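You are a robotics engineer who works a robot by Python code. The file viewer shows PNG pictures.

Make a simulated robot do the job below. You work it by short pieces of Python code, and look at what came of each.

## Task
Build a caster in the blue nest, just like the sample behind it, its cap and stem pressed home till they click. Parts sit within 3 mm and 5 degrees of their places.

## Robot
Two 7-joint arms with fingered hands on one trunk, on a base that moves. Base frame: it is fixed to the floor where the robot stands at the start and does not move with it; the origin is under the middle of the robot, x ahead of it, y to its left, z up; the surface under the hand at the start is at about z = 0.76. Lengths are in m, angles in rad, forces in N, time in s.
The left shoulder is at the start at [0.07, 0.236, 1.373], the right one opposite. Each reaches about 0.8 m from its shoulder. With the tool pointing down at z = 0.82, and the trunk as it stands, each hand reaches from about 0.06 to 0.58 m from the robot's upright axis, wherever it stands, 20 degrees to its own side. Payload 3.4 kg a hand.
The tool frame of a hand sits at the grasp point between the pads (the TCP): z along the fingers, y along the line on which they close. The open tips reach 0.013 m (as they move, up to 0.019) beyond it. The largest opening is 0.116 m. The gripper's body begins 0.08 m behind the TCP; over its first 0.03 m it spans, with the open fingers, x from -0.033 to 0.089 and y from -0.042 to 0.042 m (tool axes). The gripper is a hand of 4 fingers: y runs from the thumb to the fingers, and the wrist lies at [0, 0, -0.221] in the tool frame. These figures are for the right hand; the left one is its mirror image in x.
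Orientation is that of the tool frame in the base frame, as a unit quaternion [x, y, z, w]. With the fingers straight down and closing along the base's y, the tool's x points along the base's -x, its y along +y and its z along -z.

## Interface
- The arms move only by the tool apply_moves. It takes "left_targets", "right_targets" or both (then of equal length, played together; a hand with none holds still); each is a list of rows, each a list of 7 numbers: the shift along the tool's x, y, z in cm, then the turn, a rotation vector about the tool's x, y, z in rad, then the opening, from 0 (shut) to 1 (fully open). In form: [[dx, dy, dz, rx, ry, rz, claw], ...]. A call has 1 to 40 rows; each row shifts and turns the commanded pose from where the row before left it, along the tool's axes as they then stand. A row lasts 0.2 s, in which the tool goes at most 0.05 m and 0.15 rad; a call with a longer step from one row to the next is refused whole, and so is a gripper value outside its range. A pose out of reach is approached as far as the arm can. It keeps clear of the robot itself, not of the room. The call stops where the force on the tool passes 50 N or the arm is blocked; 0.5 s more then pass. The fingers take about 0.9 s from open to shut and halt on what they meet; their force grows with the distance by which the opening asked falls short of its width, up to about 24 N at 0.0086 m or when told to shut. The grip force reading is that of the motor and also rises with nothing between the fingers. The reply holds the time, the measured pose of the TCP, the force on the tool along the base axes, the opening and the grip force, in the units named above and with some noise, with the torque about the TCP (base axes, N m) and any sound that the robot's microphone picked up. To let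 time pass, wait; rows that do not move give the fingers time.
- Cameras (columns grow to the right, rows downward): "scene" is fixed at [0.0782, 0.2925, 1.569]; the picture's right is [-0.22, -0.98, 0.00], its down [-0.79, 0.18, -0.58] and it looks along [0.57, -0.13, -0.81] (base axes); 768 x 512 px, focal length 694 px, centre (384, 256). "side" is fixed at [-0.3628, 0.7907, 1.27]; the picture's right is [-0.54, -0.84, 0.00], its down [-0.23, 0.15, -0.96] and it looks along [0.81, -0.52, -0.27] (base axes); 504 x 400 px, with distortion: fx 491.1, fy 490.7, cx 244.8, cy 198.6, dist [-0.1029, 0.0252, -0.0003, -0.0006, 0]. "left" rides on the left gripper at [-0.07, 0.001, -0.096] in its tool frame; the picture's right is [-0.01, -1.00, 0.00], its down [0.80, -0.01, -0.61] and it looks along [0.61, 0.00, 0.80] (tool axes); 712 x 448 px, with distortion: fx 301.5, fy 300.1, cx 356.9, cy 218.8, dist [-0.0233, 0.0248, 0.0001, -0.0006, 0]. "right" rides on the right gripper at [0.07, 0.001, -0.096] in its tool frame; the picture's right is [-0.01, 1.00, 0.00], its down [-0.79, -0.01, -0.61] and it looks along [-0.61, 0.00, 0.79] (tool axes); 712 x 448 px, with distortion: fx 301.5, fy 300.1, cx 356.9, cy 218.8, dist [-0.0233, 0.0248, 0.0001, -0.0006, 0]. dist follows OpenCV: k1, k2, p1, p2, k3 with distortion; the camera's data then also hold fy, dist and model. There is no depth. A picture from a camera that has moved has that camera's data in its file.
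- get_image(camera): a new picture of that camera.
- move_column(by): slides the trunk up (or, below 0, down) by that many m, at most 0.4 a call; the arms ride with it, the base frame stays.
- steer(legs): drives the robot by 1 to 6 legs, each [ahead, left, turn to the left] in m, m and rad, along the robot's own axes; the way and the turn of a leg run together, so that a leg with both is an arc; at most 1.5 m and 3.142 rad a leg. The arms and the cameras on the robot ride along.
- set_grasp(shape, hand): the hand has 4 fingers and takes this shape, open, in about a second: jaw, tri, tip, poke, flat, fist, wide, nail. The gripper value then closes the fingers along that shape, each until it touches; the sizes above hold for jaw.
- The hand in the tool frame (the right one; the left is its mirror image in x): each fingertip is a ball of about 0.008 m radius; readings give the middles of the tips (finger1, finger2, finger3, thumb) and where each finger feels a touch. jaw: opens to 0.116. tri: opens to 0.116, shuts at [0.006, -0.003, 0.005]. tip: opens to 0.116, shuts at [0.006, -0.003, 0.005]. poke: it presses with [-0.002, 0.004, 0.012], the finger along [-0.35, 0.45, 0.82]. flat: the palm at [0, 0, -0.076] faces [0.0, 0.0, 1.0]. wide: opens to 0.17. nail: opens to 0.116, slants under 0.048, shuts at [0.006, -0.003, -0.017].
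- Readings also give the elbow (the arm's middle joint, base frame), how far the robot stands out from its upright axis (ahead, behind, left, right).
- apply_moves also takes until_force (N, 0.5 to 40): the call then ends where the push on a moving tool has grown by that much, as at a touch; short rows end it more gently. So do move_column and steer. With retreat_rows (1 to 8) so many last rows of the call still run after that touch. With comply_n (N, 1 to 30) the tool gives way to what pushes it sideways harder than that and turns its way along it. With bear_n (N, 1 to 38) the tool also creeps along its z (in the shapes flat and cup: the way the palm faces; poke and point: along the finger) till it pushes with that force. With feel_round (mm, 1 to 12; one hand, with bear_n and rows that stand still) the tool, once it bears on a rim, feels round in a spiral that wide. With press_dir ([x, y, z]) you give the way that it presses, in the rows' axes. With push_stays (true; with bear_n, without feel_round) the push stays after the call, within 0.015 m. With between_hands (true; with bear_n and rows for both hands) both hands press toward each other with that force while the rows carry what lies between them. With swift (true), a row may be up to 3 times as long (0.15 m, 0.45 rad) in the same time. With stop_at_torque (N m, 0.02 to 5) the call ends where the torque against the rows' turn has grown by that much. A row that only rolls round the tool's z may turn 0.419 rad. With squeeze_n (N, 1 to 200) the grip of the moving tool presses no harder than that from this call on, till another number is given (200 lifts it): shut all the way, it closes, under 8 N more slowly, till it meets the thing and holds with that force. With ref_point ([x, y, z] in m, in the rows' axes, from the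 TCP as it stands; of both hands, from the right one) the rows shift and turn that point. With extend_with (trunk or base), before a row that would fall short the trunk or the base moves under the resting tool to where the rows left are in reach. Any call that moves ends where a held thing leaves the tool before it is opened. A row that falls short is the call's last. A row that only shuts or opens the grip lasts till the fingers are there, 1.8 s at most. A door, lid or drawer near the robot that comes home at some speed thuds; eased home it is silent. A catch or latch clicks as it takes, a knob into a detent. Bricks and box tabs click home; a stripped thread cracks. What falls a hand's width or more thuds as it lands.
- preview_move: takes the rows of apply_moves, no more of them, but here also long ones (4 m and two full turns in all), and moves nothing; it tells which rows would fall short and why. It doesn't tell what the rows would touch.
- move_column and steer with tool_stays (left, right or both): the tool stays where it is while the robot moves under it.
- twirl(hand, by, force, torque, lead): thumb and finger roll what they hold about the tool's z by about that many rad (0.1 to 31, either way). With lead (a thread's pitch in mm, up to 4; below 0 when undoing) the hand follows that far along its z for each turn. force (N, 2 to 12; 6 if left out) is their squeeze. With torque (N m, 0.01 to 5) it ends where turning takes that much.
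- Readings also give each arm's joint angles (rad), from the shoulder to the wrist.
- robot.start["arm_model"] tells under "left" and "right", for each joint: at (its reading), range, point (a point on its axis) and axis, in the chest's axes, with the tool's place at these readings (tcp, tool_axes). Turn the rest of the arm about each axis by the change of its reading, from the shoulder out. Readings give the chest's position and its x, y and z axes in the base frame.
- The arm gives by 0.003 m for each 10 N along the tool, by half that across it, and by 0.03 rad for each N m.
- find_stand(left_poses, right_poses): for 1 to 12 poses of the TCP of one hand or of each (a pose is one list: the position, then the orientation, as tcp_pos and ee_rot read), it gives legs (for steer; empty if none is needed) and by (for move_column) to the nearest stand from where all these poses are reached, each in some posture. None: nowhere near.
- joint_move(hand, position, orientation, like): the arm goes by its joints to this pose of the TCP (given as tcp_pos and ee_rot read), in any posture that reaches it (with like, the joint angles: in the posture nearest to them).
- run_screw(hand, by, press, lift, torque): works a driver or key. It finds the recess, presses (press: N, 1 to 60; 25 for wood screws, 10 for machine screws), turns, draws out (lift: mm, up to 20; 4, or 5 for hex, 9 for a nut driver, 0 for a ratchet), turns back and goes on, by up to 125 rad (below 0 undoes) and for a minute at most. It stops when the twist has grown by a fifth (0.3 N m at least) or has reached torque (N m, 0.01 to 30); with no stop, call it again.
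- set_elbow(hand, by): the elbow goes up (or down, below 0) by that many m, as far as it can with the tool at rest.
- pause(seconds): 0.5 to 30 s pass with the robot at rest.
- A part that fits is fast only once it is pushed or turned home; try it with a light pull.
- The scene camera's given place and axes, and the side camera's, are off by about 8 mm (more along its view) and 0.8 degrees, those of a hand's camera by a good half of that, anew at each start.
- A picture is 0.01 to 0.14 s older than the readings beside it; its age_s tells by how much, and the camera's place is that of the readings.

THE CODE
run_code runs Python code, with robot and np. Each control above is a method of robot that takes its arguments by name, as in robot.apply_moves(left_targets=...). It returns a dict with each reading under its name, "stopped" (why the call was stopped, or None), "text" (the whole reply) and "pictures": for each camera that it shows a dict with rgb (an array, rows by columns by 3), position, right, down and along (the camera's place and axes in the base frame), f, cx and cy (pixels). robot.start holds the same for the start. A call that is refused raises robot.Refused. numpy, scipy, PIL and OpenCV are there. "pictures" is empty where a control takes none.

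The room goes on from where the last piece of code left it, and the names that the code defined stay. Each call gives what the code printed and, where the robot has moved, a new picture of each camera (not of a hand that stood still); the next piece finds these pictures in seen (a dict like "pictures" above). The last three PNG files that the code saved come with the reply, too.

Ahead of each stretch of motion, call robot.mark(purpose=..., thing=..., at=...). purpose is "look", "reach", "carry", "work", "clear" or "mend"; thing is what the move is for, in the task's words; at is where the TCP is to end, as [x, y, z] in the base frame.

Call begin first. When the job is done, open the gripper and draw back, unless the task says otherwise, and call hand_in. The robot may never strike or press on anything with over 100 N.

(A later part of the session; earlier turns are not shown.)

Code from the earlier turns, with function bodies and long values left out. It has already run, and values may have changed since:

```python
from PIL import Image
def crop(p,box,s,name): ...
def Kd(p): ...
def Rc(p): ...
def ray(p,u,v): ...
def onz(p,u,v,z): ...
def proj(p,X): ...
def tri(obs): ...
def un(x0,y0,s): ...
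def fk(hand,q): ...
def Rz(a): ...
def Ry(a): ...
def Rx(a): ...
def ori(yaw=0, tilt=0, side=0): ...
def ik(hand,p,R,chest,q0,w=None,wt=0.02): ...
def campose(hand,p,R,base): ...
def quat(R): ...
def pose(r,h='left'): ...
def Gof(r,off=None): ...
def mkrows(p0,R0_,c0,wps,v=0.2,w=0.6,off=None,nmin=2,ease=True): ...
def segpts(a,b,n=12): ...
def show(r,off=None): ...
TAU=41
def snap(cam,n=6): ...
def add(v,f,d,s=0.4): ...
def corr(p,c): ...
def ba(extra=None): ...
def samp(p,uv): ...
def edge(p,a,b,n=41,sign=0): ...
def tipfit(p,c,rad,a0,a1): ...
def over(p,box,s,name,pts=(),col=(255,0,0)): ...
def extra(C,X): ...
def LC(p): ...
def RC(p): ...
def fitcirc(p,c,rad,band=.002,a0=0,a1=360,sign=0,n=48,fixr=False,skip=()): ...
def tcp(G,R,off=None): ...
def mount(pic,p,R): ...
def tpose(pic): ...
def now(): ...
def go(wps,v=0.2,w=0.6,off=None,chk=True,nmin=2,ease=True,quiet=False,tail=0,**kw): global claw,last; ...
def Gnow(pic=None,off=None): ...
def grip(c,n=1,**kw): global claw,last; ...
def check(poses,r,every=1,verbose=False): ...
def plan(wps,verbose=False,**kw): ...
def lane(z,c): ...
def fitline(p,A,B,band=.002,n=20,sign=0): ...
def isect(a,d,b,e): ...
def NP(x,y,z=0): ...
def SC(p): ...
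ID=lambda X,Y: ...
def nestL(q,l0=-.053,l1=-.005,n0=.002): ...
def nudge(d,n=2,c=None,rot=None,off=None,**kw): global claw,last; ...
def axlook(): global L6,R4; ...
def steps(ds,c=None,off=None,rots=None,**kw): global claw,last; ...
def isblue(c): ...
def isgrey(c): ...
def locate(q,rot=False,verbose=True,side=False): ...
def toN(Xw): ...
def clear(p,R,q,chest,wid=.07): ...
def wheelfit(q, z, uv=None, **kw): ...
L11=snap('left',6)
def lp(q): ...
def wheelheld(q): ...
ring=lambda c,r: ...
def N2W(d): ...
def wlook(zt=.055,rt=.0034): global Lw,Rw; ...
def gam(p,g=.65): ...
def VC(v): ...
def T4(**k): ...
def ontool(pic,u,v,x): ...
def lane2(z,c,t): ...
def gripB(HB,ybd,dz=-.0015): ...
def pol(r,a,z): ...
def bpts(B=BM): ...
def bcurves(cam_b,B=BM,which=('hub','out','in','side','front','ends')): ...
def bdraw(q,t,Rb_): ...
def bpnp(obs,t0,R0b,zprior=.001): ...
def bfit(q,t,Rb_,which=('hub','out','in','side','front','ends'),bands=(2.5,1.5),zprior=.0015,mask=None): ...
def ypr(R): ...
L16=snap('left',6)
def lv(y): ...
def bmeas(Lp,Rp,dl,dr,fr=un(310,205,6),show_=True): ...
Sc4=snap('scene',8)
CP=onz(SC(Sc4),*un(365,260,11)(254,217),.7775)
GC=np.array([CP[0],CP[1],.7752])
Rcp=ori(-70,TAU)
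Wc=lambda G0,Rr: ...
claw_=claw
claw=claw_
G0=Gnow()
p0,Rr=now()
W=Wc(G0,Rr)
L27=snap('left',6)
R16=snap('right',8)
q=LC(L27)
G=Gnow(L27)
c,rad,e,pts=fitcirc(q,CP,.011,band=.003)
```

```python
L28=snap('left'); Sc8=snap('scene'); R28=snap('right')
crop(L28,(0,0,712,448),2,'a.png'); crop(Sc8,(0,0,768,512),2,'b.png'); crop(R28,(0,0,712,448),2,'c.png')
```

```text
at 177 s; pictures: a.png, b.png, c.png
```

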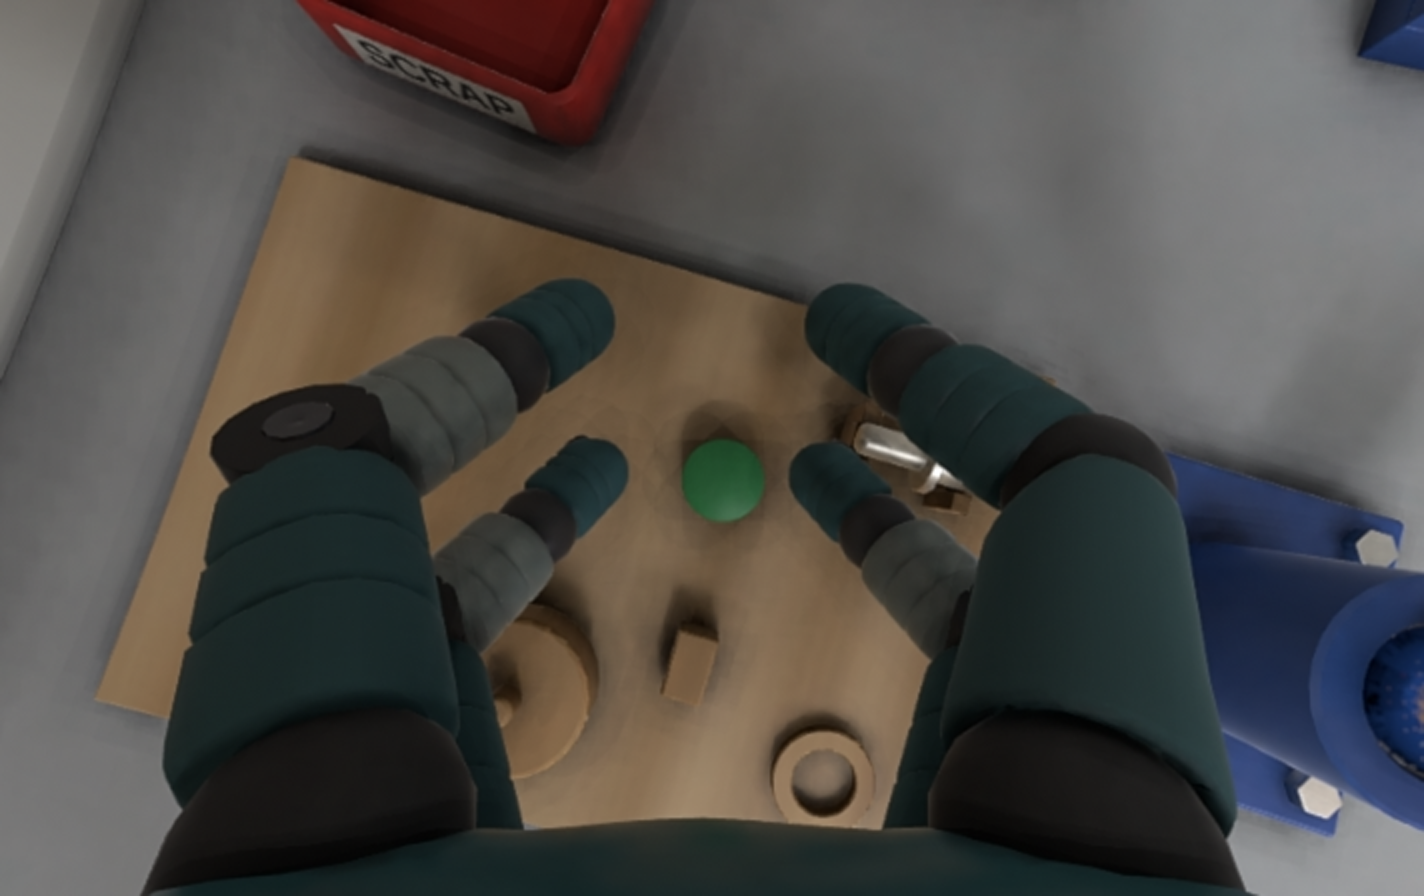

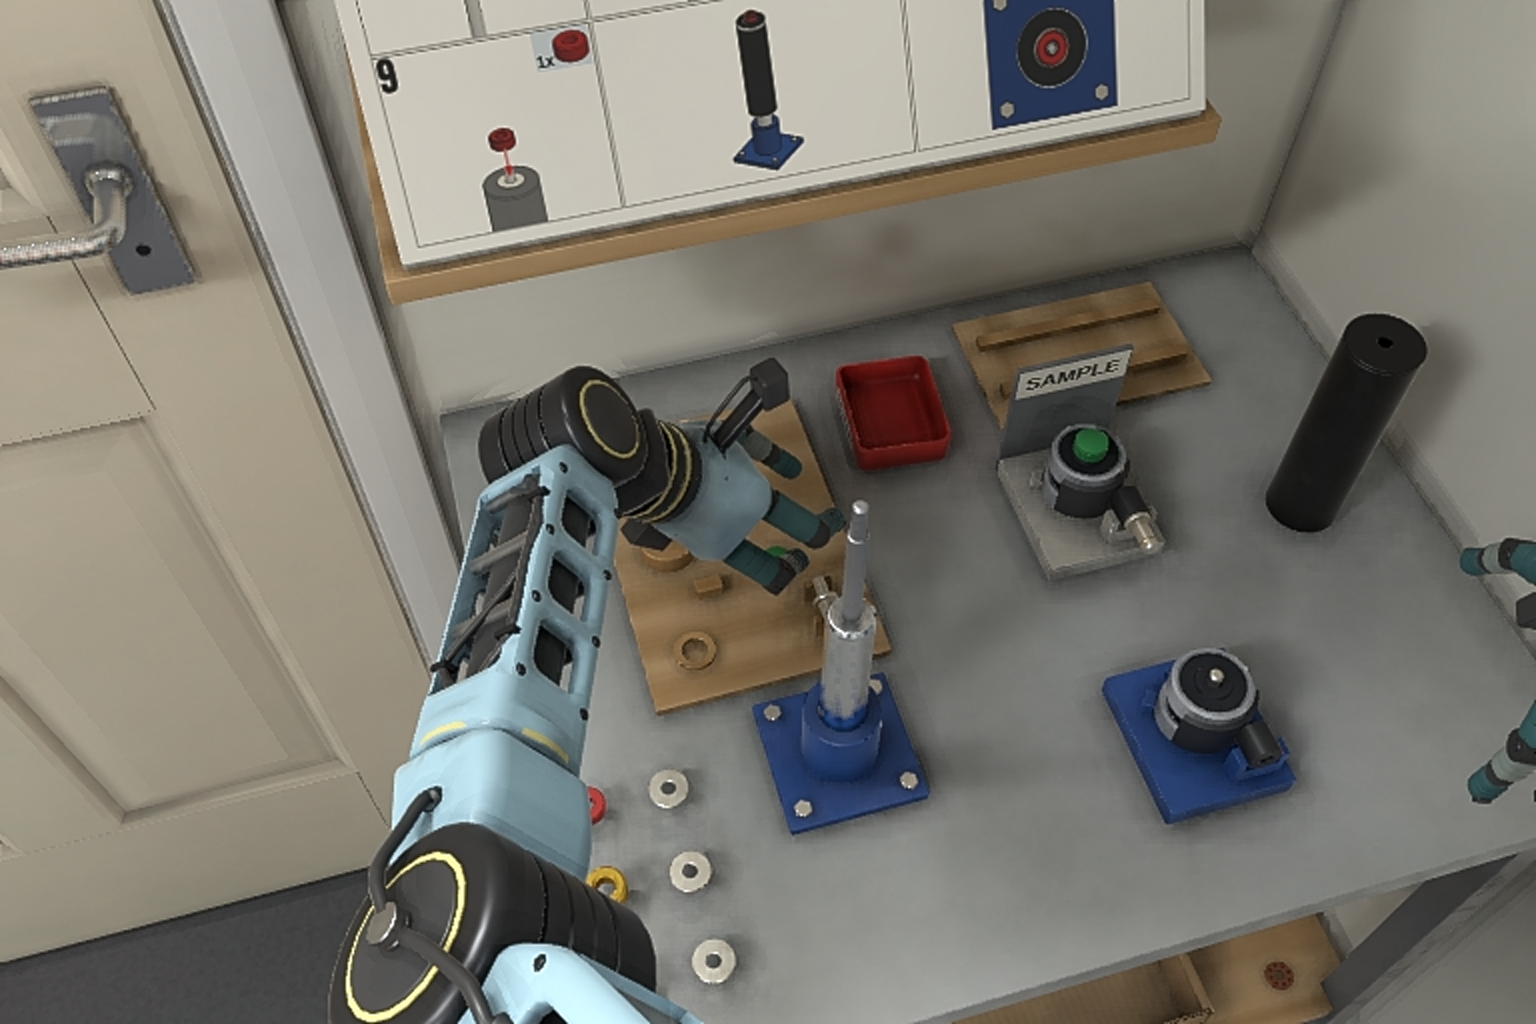

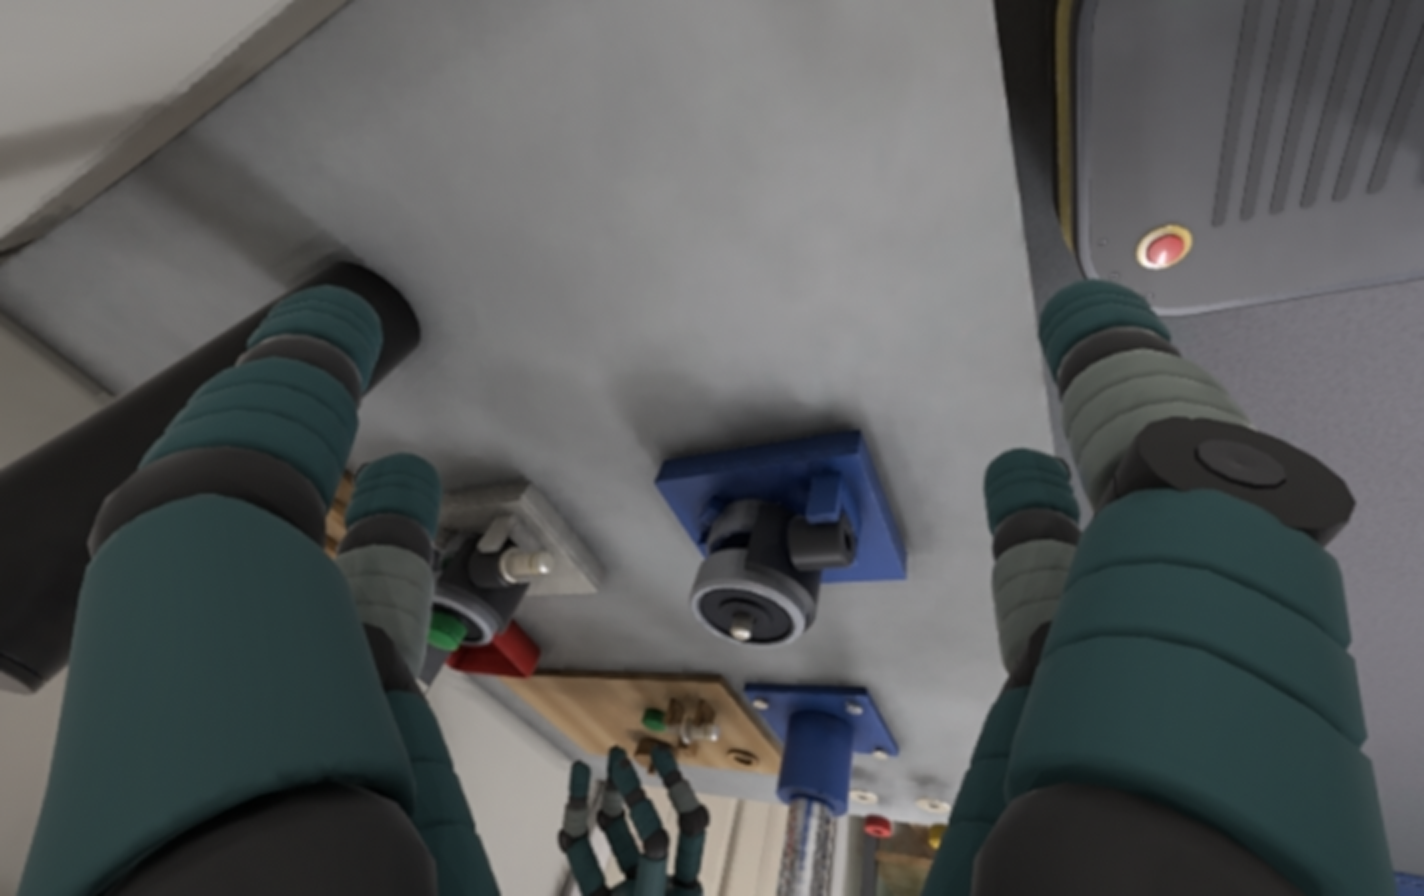

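```python
robot.mark(purpose='reach',thing='cap',at=tcp((0.5965,0.1742,0.776),Rcp))
steps([(-0.0022,0,-0.011),(-0.0008,0,-0.010),(0,0,-0.0055)],c=0.28,until_force=4)
L29=snap('left'); q=LC(L29)
c,r_,res,pts=fitcirc(q,(0.5965,0.1742,0.7775),0.011,band=.003); print(c.round(4),r_,res,'G',Gnow(L29).round(4))
over(L29,(236,140,476,330),5,'a.png',pts)
R29=snap('right'); crop(R29,(270,320,400,420),8,'b.png')
```

```text
t 178.3 stop None G [0.5967 0.177  0.7783] rpy [-40.75   0.02 -70.19] F [1.0, 0.8, 1.5] M [0.04, 0.0, -0.04] w 0.0316 gf 0.1 elbow [0.2591, 0.3496, 1.0371]
   tips [[-0.0187, 0.0238, 0.0052], [0.0191, 0.023, 0.0051], [0.0191, -0.0223, 0.0056], [-0.0193, -0.0238, 0.0042]] q [0.766, 0.501, -0.806, 0.944, 1.531, -1.054, 0.337] chest [0.0027, -0.0004, 1.2038]
   >> left_touch: [-, [0.023, 0.0259, 0.0141], [0.018, -0.0286, 0.0088], -]
   >> left joints allow a turn about the tool's z of: [3.316, -2.618]
   asked [ -3.    0.  -26.5] true [ -4.63   1.54 -25.3 ] turn [-0.16 -0.03  0.07] now [0.5958 0.1757 0.7777]
[0.5962 0.1746 0.7775] 0.010924945092356905 0.06754759797995488 G [0.5958 0.1757 0.7777]
at 178 s; pictures: scene, left, side, a.png, b.png
```

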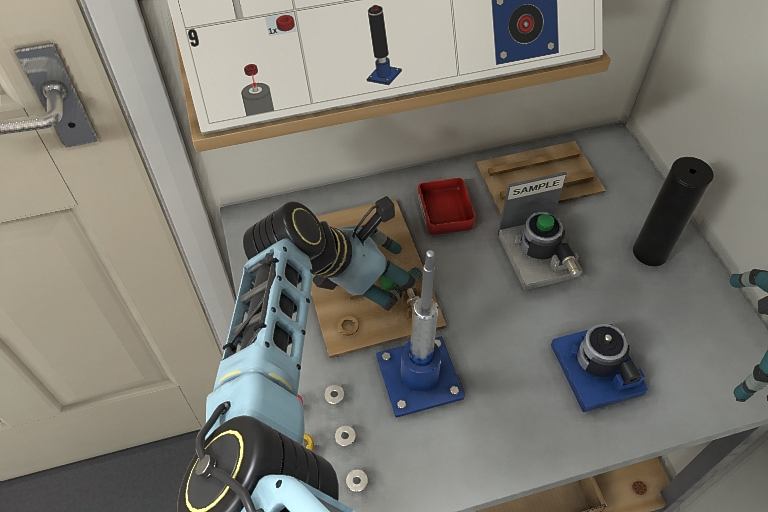

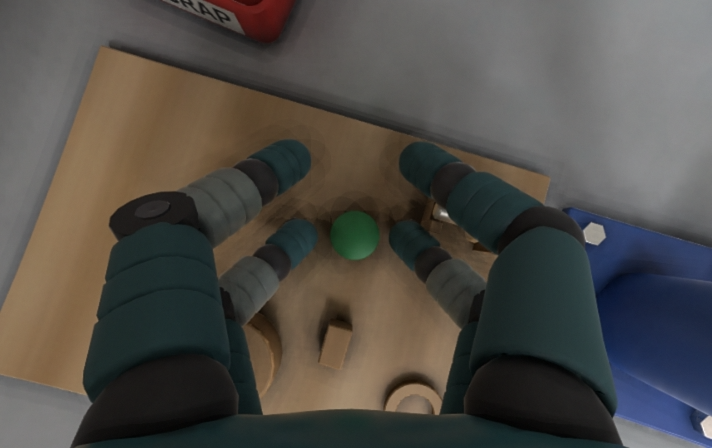

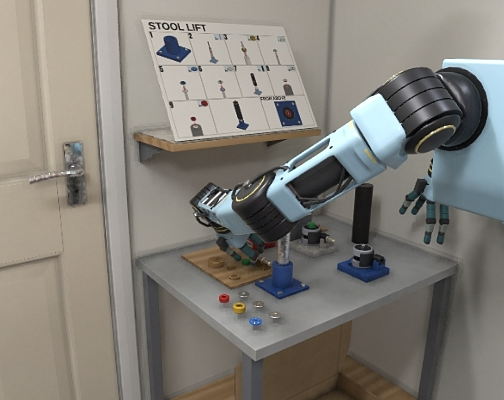

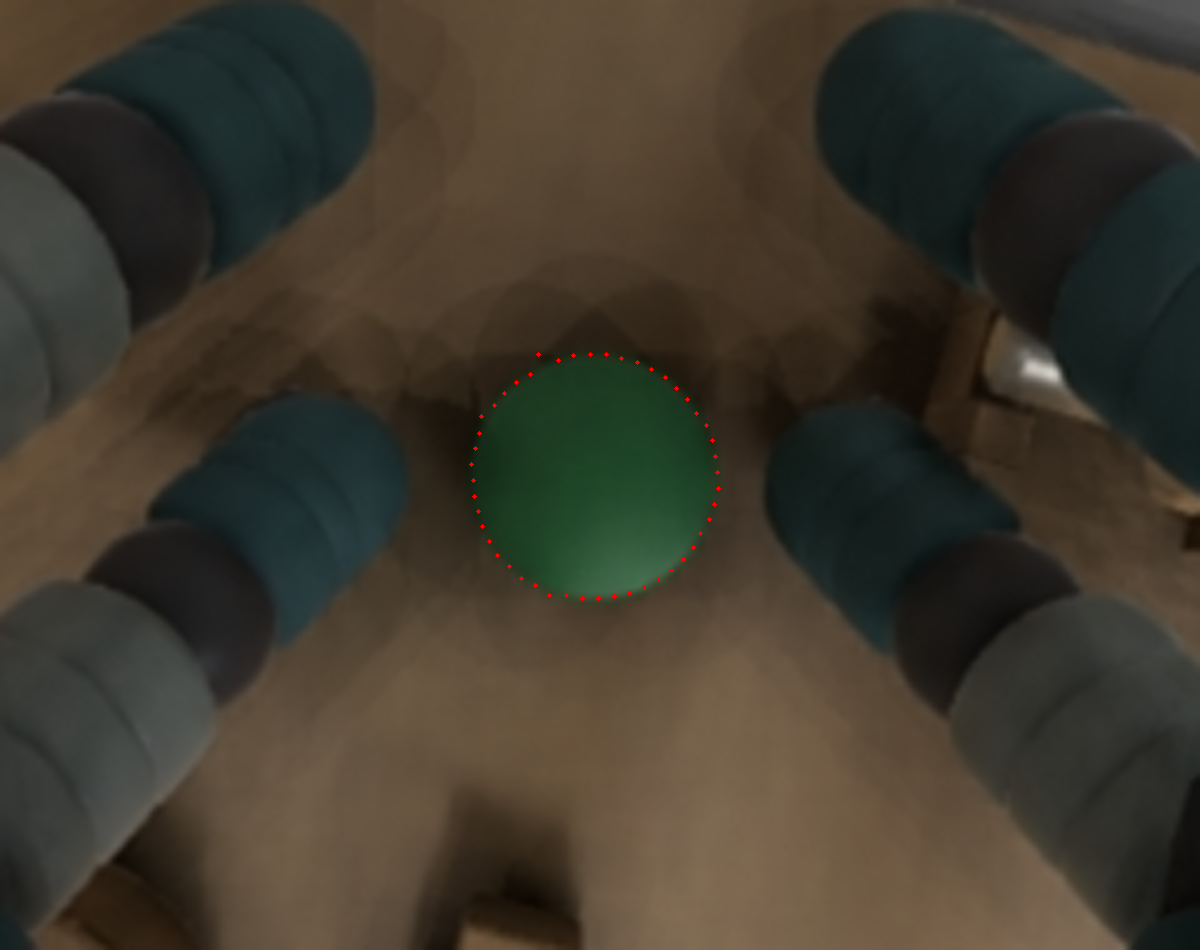

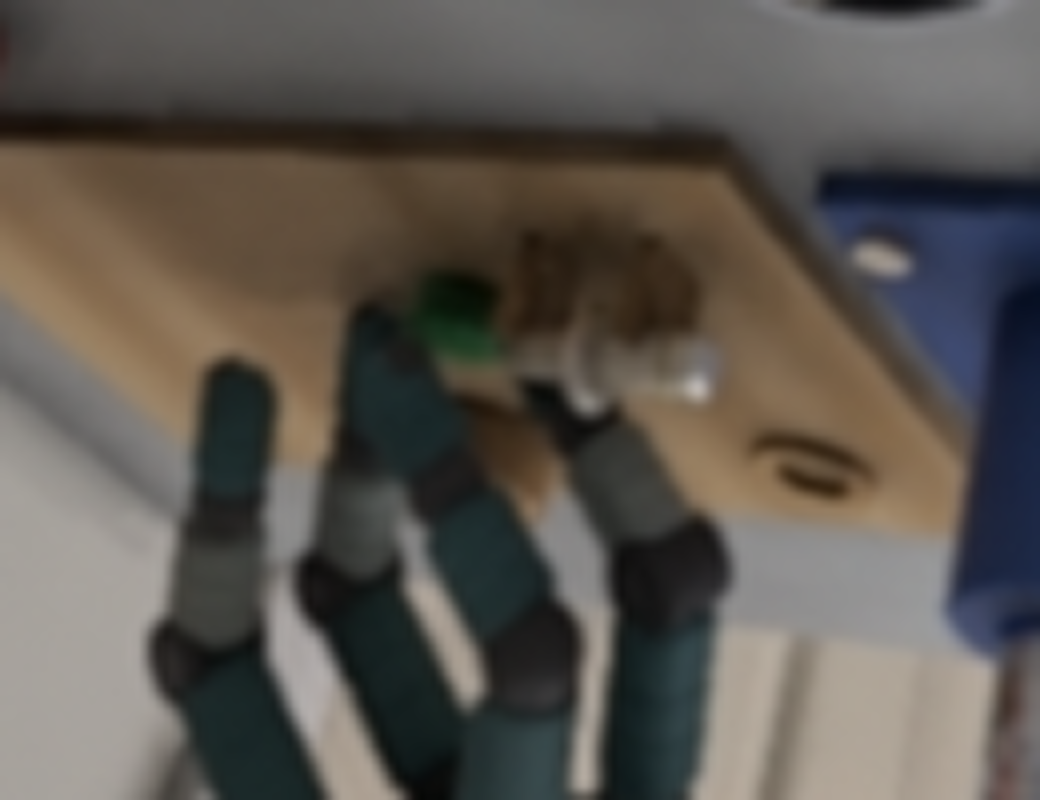

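```python
for z in (0.772,0.775,0.7775,0.780,0.783):
    o=[]
    for L in (L28,L29):
        q=LC(L); c,r_,res,pts=fitcirc(q,(0.5963,0.1744,z),0.011,band=.003); o.append((c[:2].round(4).tolist(),round(r_*1000,2),round(res,2)))
    print(z,o)
print(LC(L28)['position'],LC(L29)['position'])
r=robot.get_image(camera='left'); print(r['text'][:900])
Image.fromarray(gam(L29)['rgb'] if isinstance(gam(L29),dict) else gam(L29)).crop((236,140,476,330)).resize((1200,950),Image.BICUBIC).save('a.png')
Sc9=snap('scene'); crop(Sc9,(340,250,460,330),10,'b.png')
```

```text
0.772 [([0.5964, 0.1742], np.float64(11.28), 0.06), ([0.5962, 0.1745], np.float64(11.37), 0.07)]
0.775 [([0.5965, 0.1742], np.float64(11.08), 0.06), ([0.5962, 0.1745], np.float64(11.13), 0.07)]
0.7775 [([0.5965, 0.1742], np.float64(10.91), 0.06), ([0.5962, 0.1746], np.float64(10.92), 0.07)]
0.78 [([0.5966, 0.1742], np.float64(10.74), 0.06), ([0.5962, 0.1746], np.float64(10.72), 0.07)]
0.783 [([0.5967, 0.1741], np.float64(10.53), 0.06), ([0.5962, 0.1746], np.float64(10.48), 0.07)]
[0.6011 0.1735 0.9374] [0.5964 0.1754 0.9121]
taken
at 178 s; pictures: a.png, b.png
```

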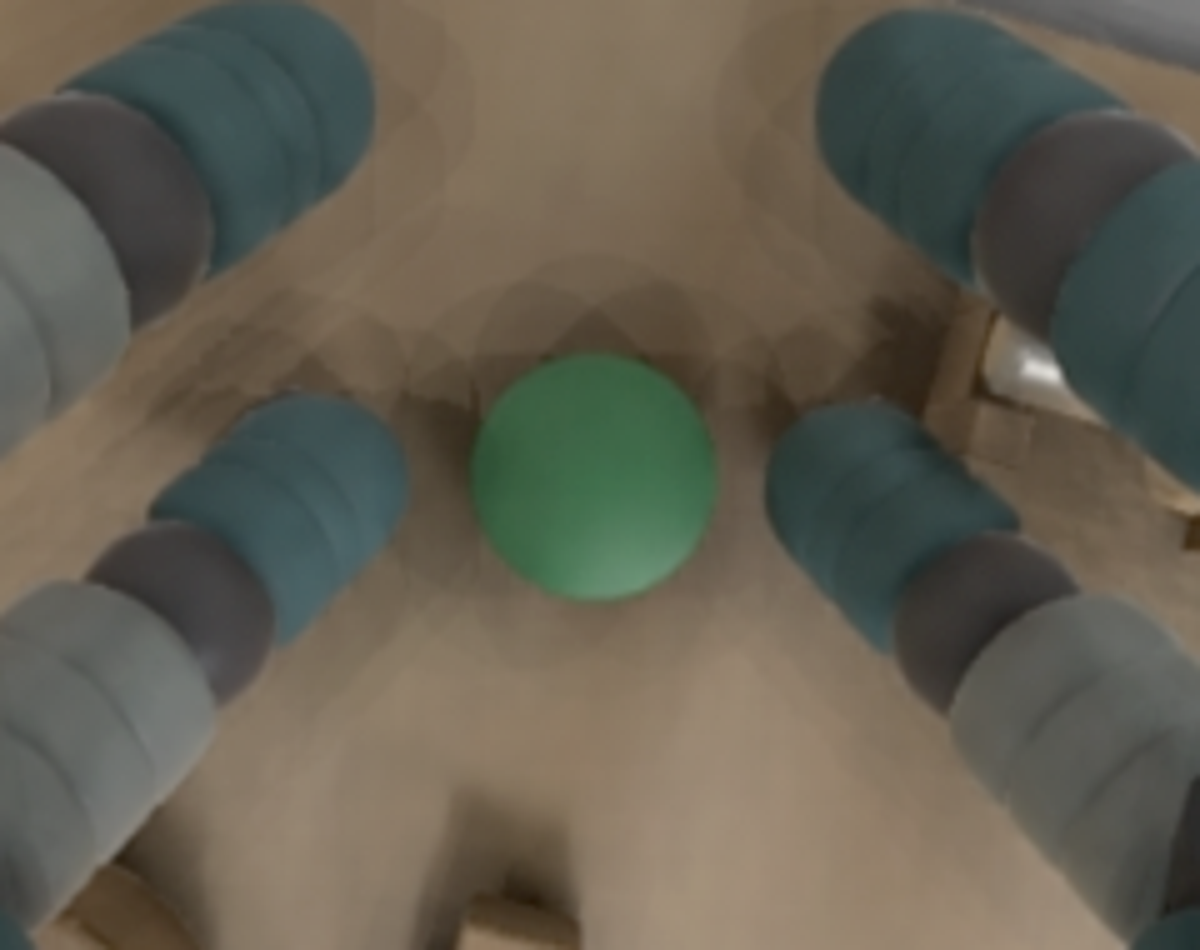

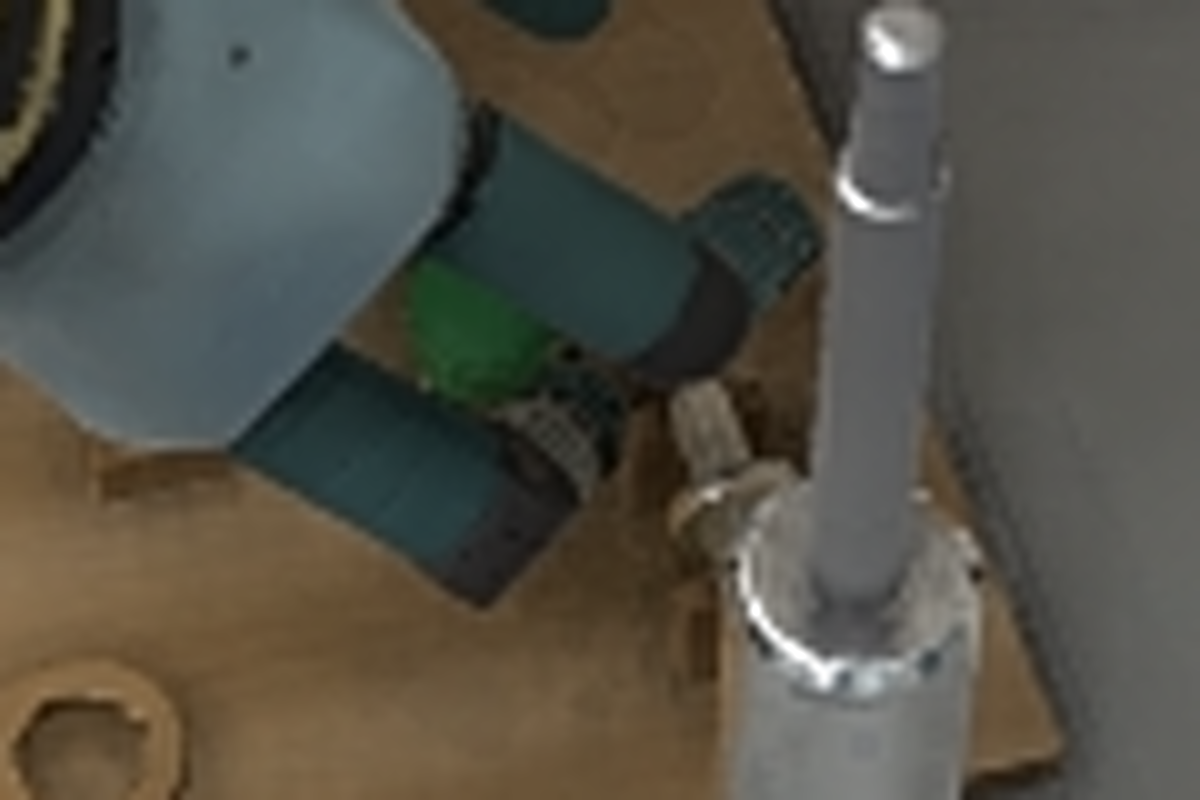

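```python
grip(0,squeeze_n=16)
L30=snap('left'); q=LC(L30)
c,r_,res,pts=fitcirc(q,(0.5962,0.1746,0.778),0.011,band=.002,skip=((-20,60),(160,240))); print(c.round(4),r_,res,'G',Gnow(L30).round(4))
over(L30,(276,170,436,300),7,'a.png',pts)
```

```text
t 180.2 stop None G [0.5964 0.1756 0.7774] rpy [-40.67   0.15 -70.24] F [1.0, -0.3, 1.9] M [-0.01, -0.06, -0.02] w 0.0044 gf 15.9 elbow [0.2591, 0.3496, 1.0371]
   tips [[-0.0192, 0.0055, 0.0039], [0.0193, 0.0159, 0.0042], [0.0184, -0.0163, 0.004], [-0.018, -0.0037, 0.0043]] q [0.766, 0.501, -0.808, 0.946, 1.529, -1.051, 0.339] chest [0.0026, -0.0006, 1.2037]
   >> left_touch: [-, [0.0197, 0.0112, 0.0056], [0.0186, -0.0112, 0.0042], -]
   >> left joints allow a turn about the tool's z of: [3.316, -2.618]
[0.5969 0.1745 0.778 ] 0.011065515665434632 0.05588454158820421 G [0.5965 0.1745 0.7796]
at 180 s; pictures: scene, left, side, a.png
```

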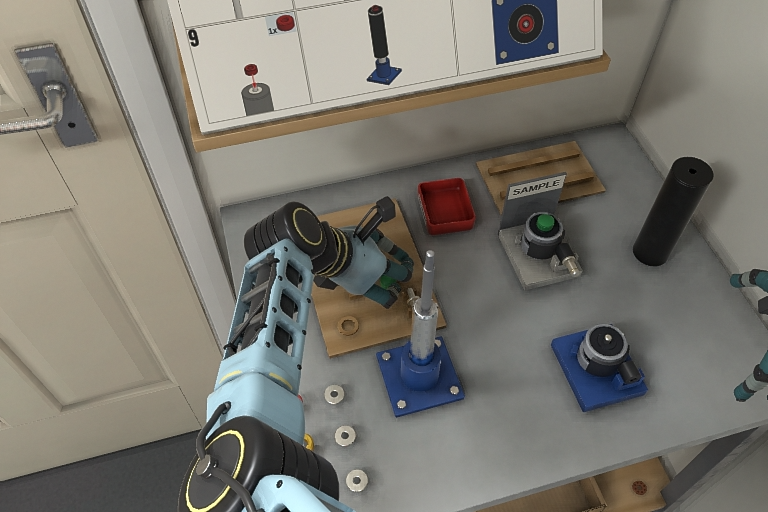

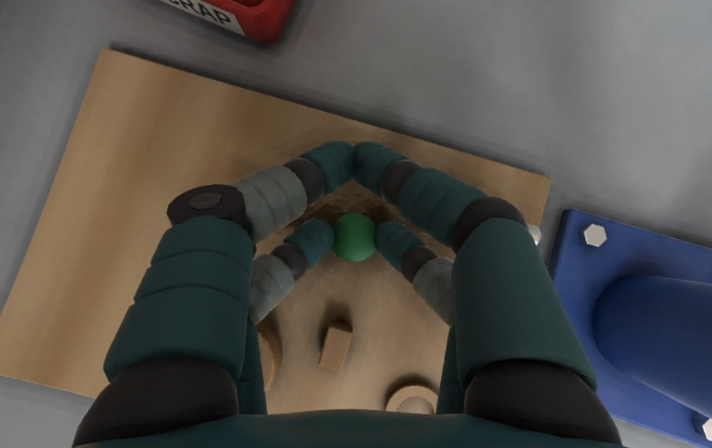

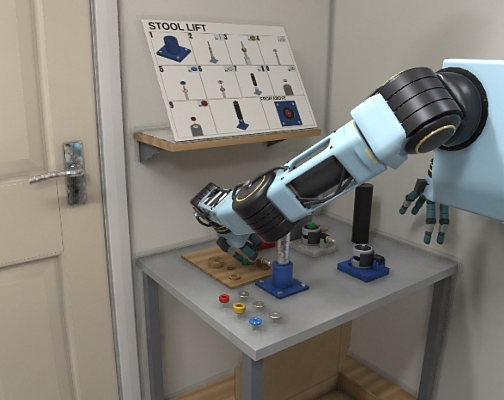

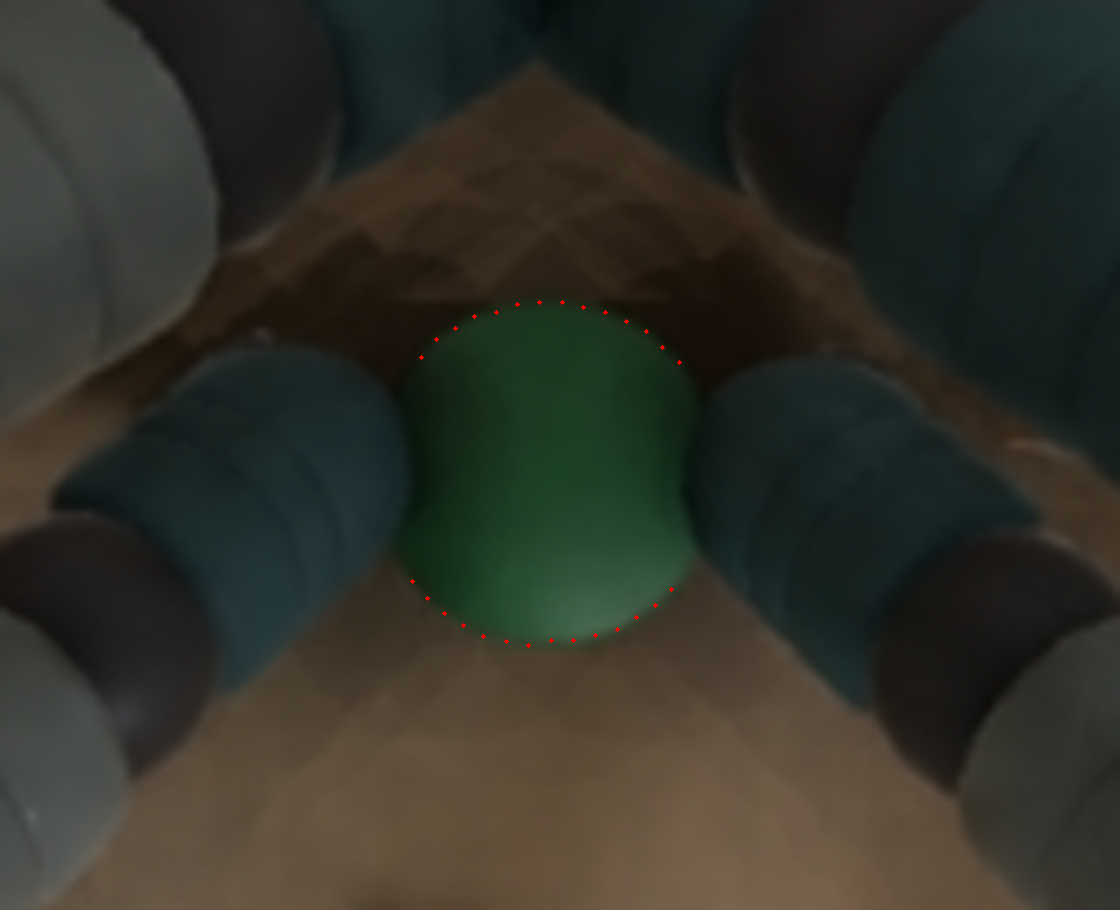

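```python
CAPUV=proj(LC(L30),[c])[0]; print(CAPUV)
W=[((0.5960,0.1755,0.803),Rcp,0),((0.556,0.232,0.84),ori(-66,TAU),0)]
plan(W,v=.12)
robot.mark(purpose='carry',thing='cap',at=tcp((0.424,-0.058,0.85),ori(-30,TAU)))
go(W,v=.12)
L31=snap('left',10); R31=snap('right',10); Sc10=snap('scene',10)
G_=gam(L31); crop(G_,(340,50,500,180),8,'a.png'); crop(gam(R31),(310,335,380,390),16,'b.png'); crop(Sc10,(385,270,455,330),16,'c.png')
```

```text
[353.4154 237.0039]
7 rows
min clearance post 0.034 shelf 0.029 ikerr 0.0000 maxq4 1.37 end q [ 0.63  0.82 -0.72  1.37  1.58 -1.08  0.55] elbow [0.206 0.421 1.056]
every row is in reach
left fingertips at the last pose, as now bent (base frame): [[0.572, 0.209, 0.862], [0.57, 0.239, 0.837], [0.541, 0.226, 0.837], [0.563, 0.205, 0.862]]
min clearance post 0.034 shelf 0.029 ikerr 0.0000 maxq4 1.37 end q [ 0.63  0.82 -0.72  1.37  1.58 -1.08  0.55] elbow [0.206 0.421 1.056]
t 182.2 stop None G [0.556  0.2324 0.838 ] rpy [-41.21   0.17 -65.85] F [-0.5, 0.0, 0.3] M [-0.01, 0.01, -0.01] w 0.0001 gf 15.6 elbow [0.2055, 0.4241, 1.0589]
   tips [[-0.0192, 0.0056, 0.0056], [0.019, 0.0046, 0.005], [0.0191, -0.0059, 0.004], [-0.0195, -0.0051, 0.0049]] q [0.63, 0.827, -0.733, 1.382, 1.588, -1.056, 0.553] chest [0.0015, 0.0016, 1.2053]
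   >> left joints allow a turn about the tool's z of: [3.491, -2.443]
at 182 s; pictures: scene, left, side, a.png, b.png, c.png
```

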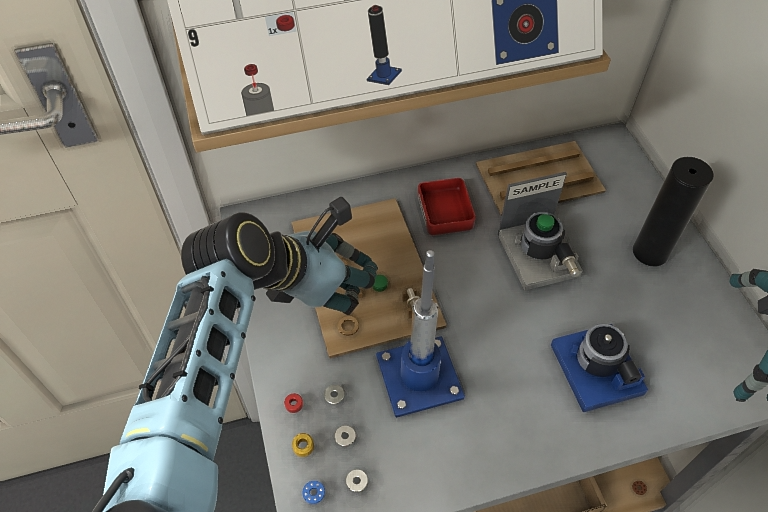

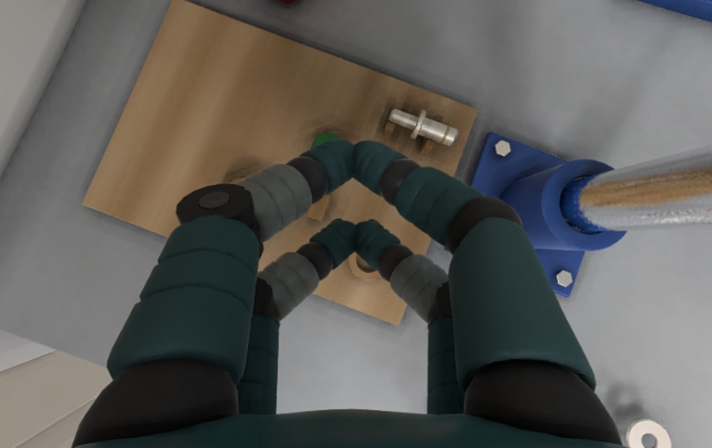

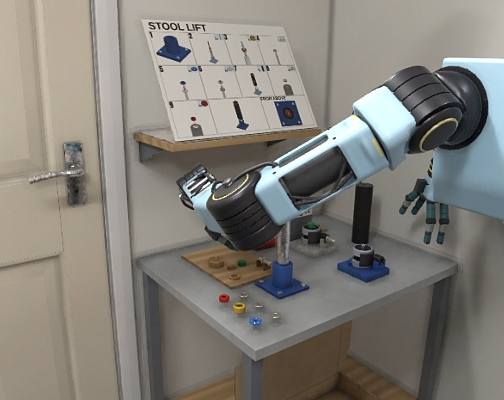

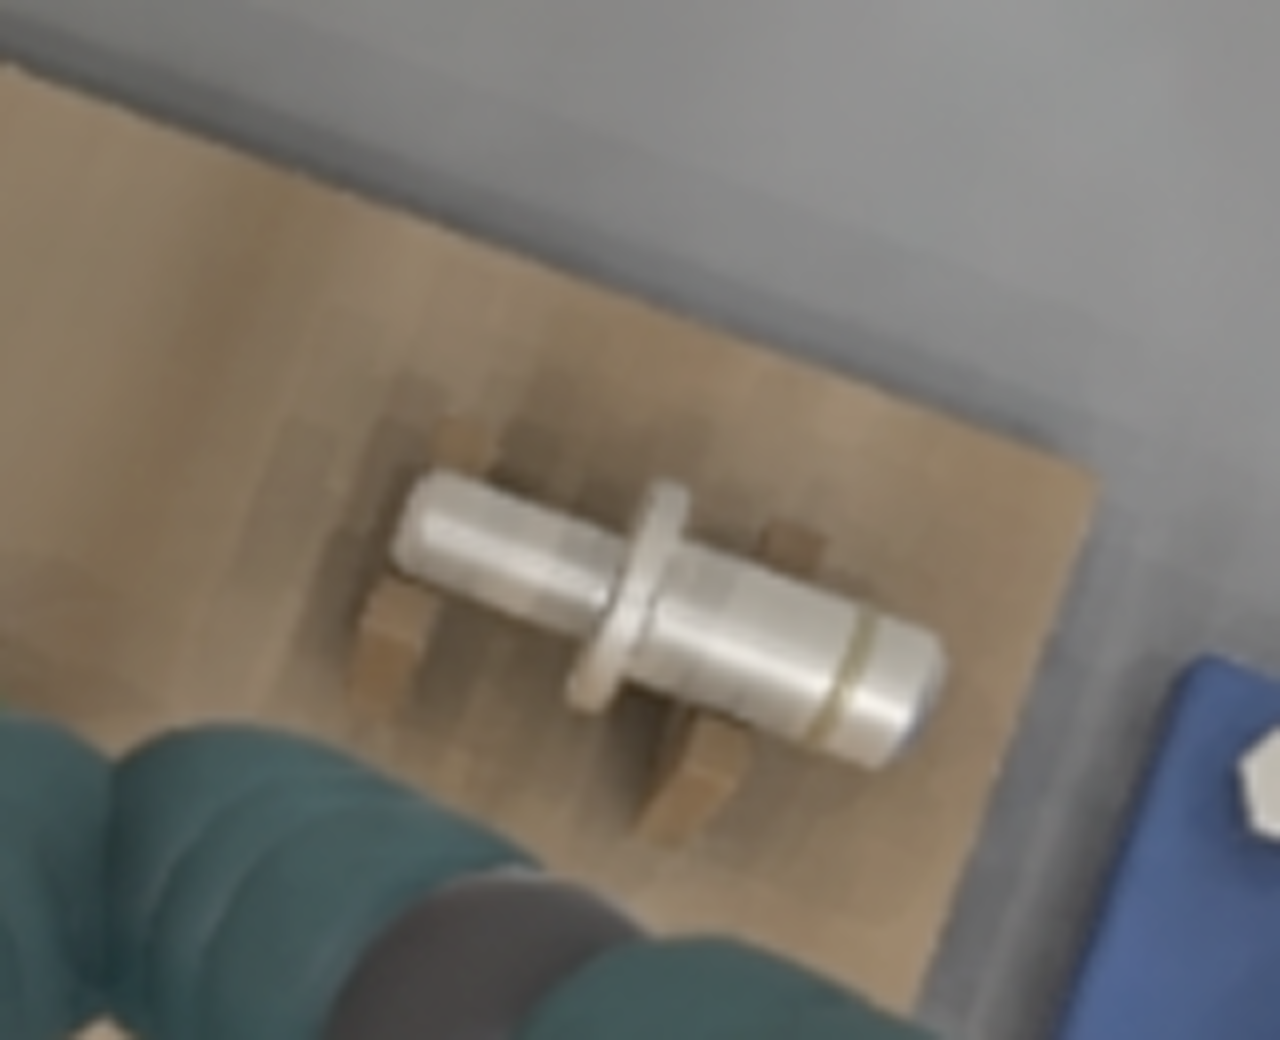

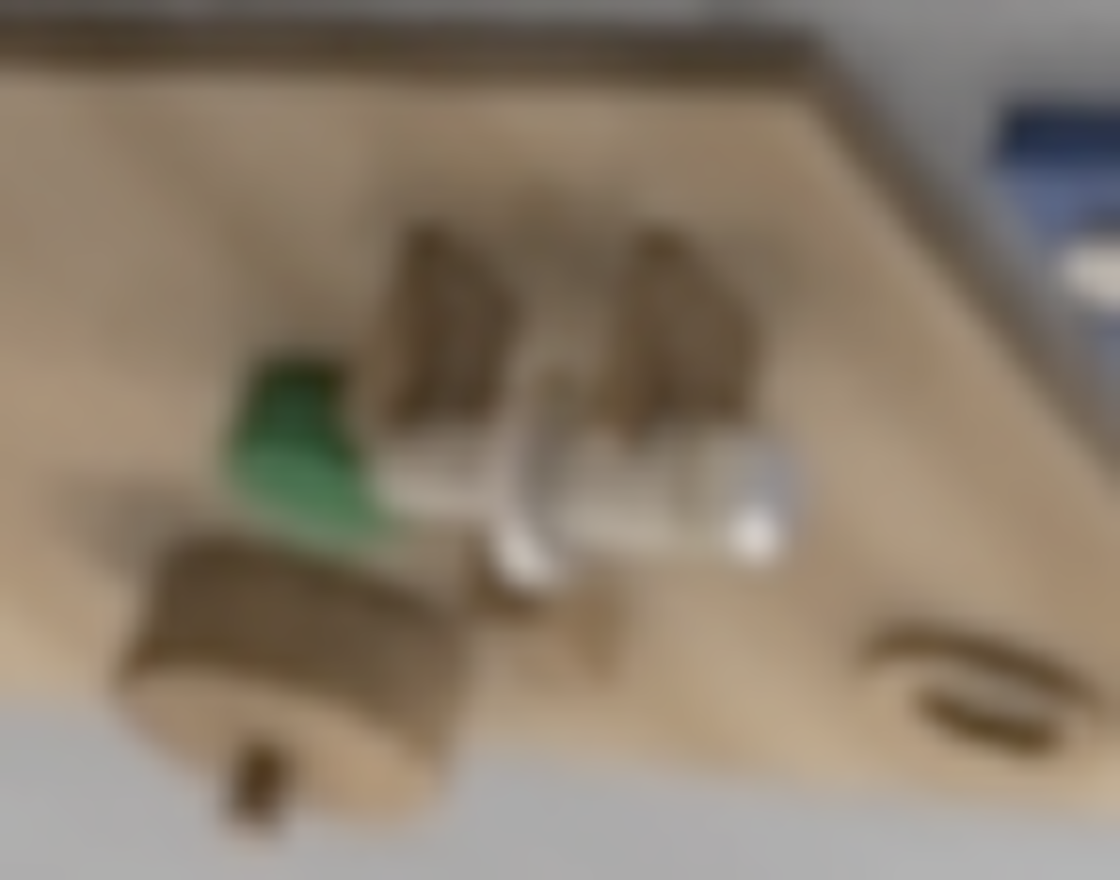

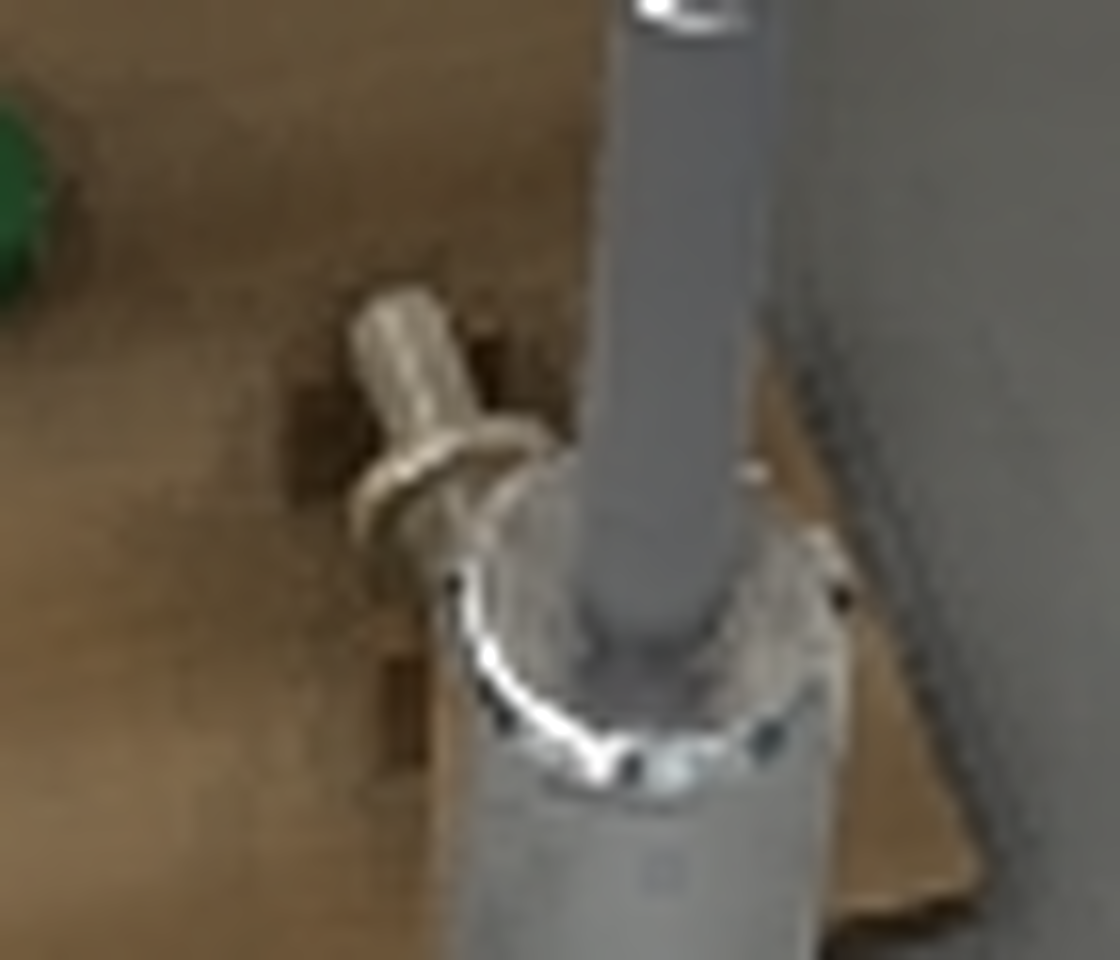

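```python
crop(gam(Sc10),(355,262,405,302),24,'a.png')
crop(gam(L31),(290,110,370,170),14,'b.png')
crop(gam(Sc10),(515,200,585,280),14,'c.png')
```

```text
at 182 s; pictures: a.png, b.png, c.png
```

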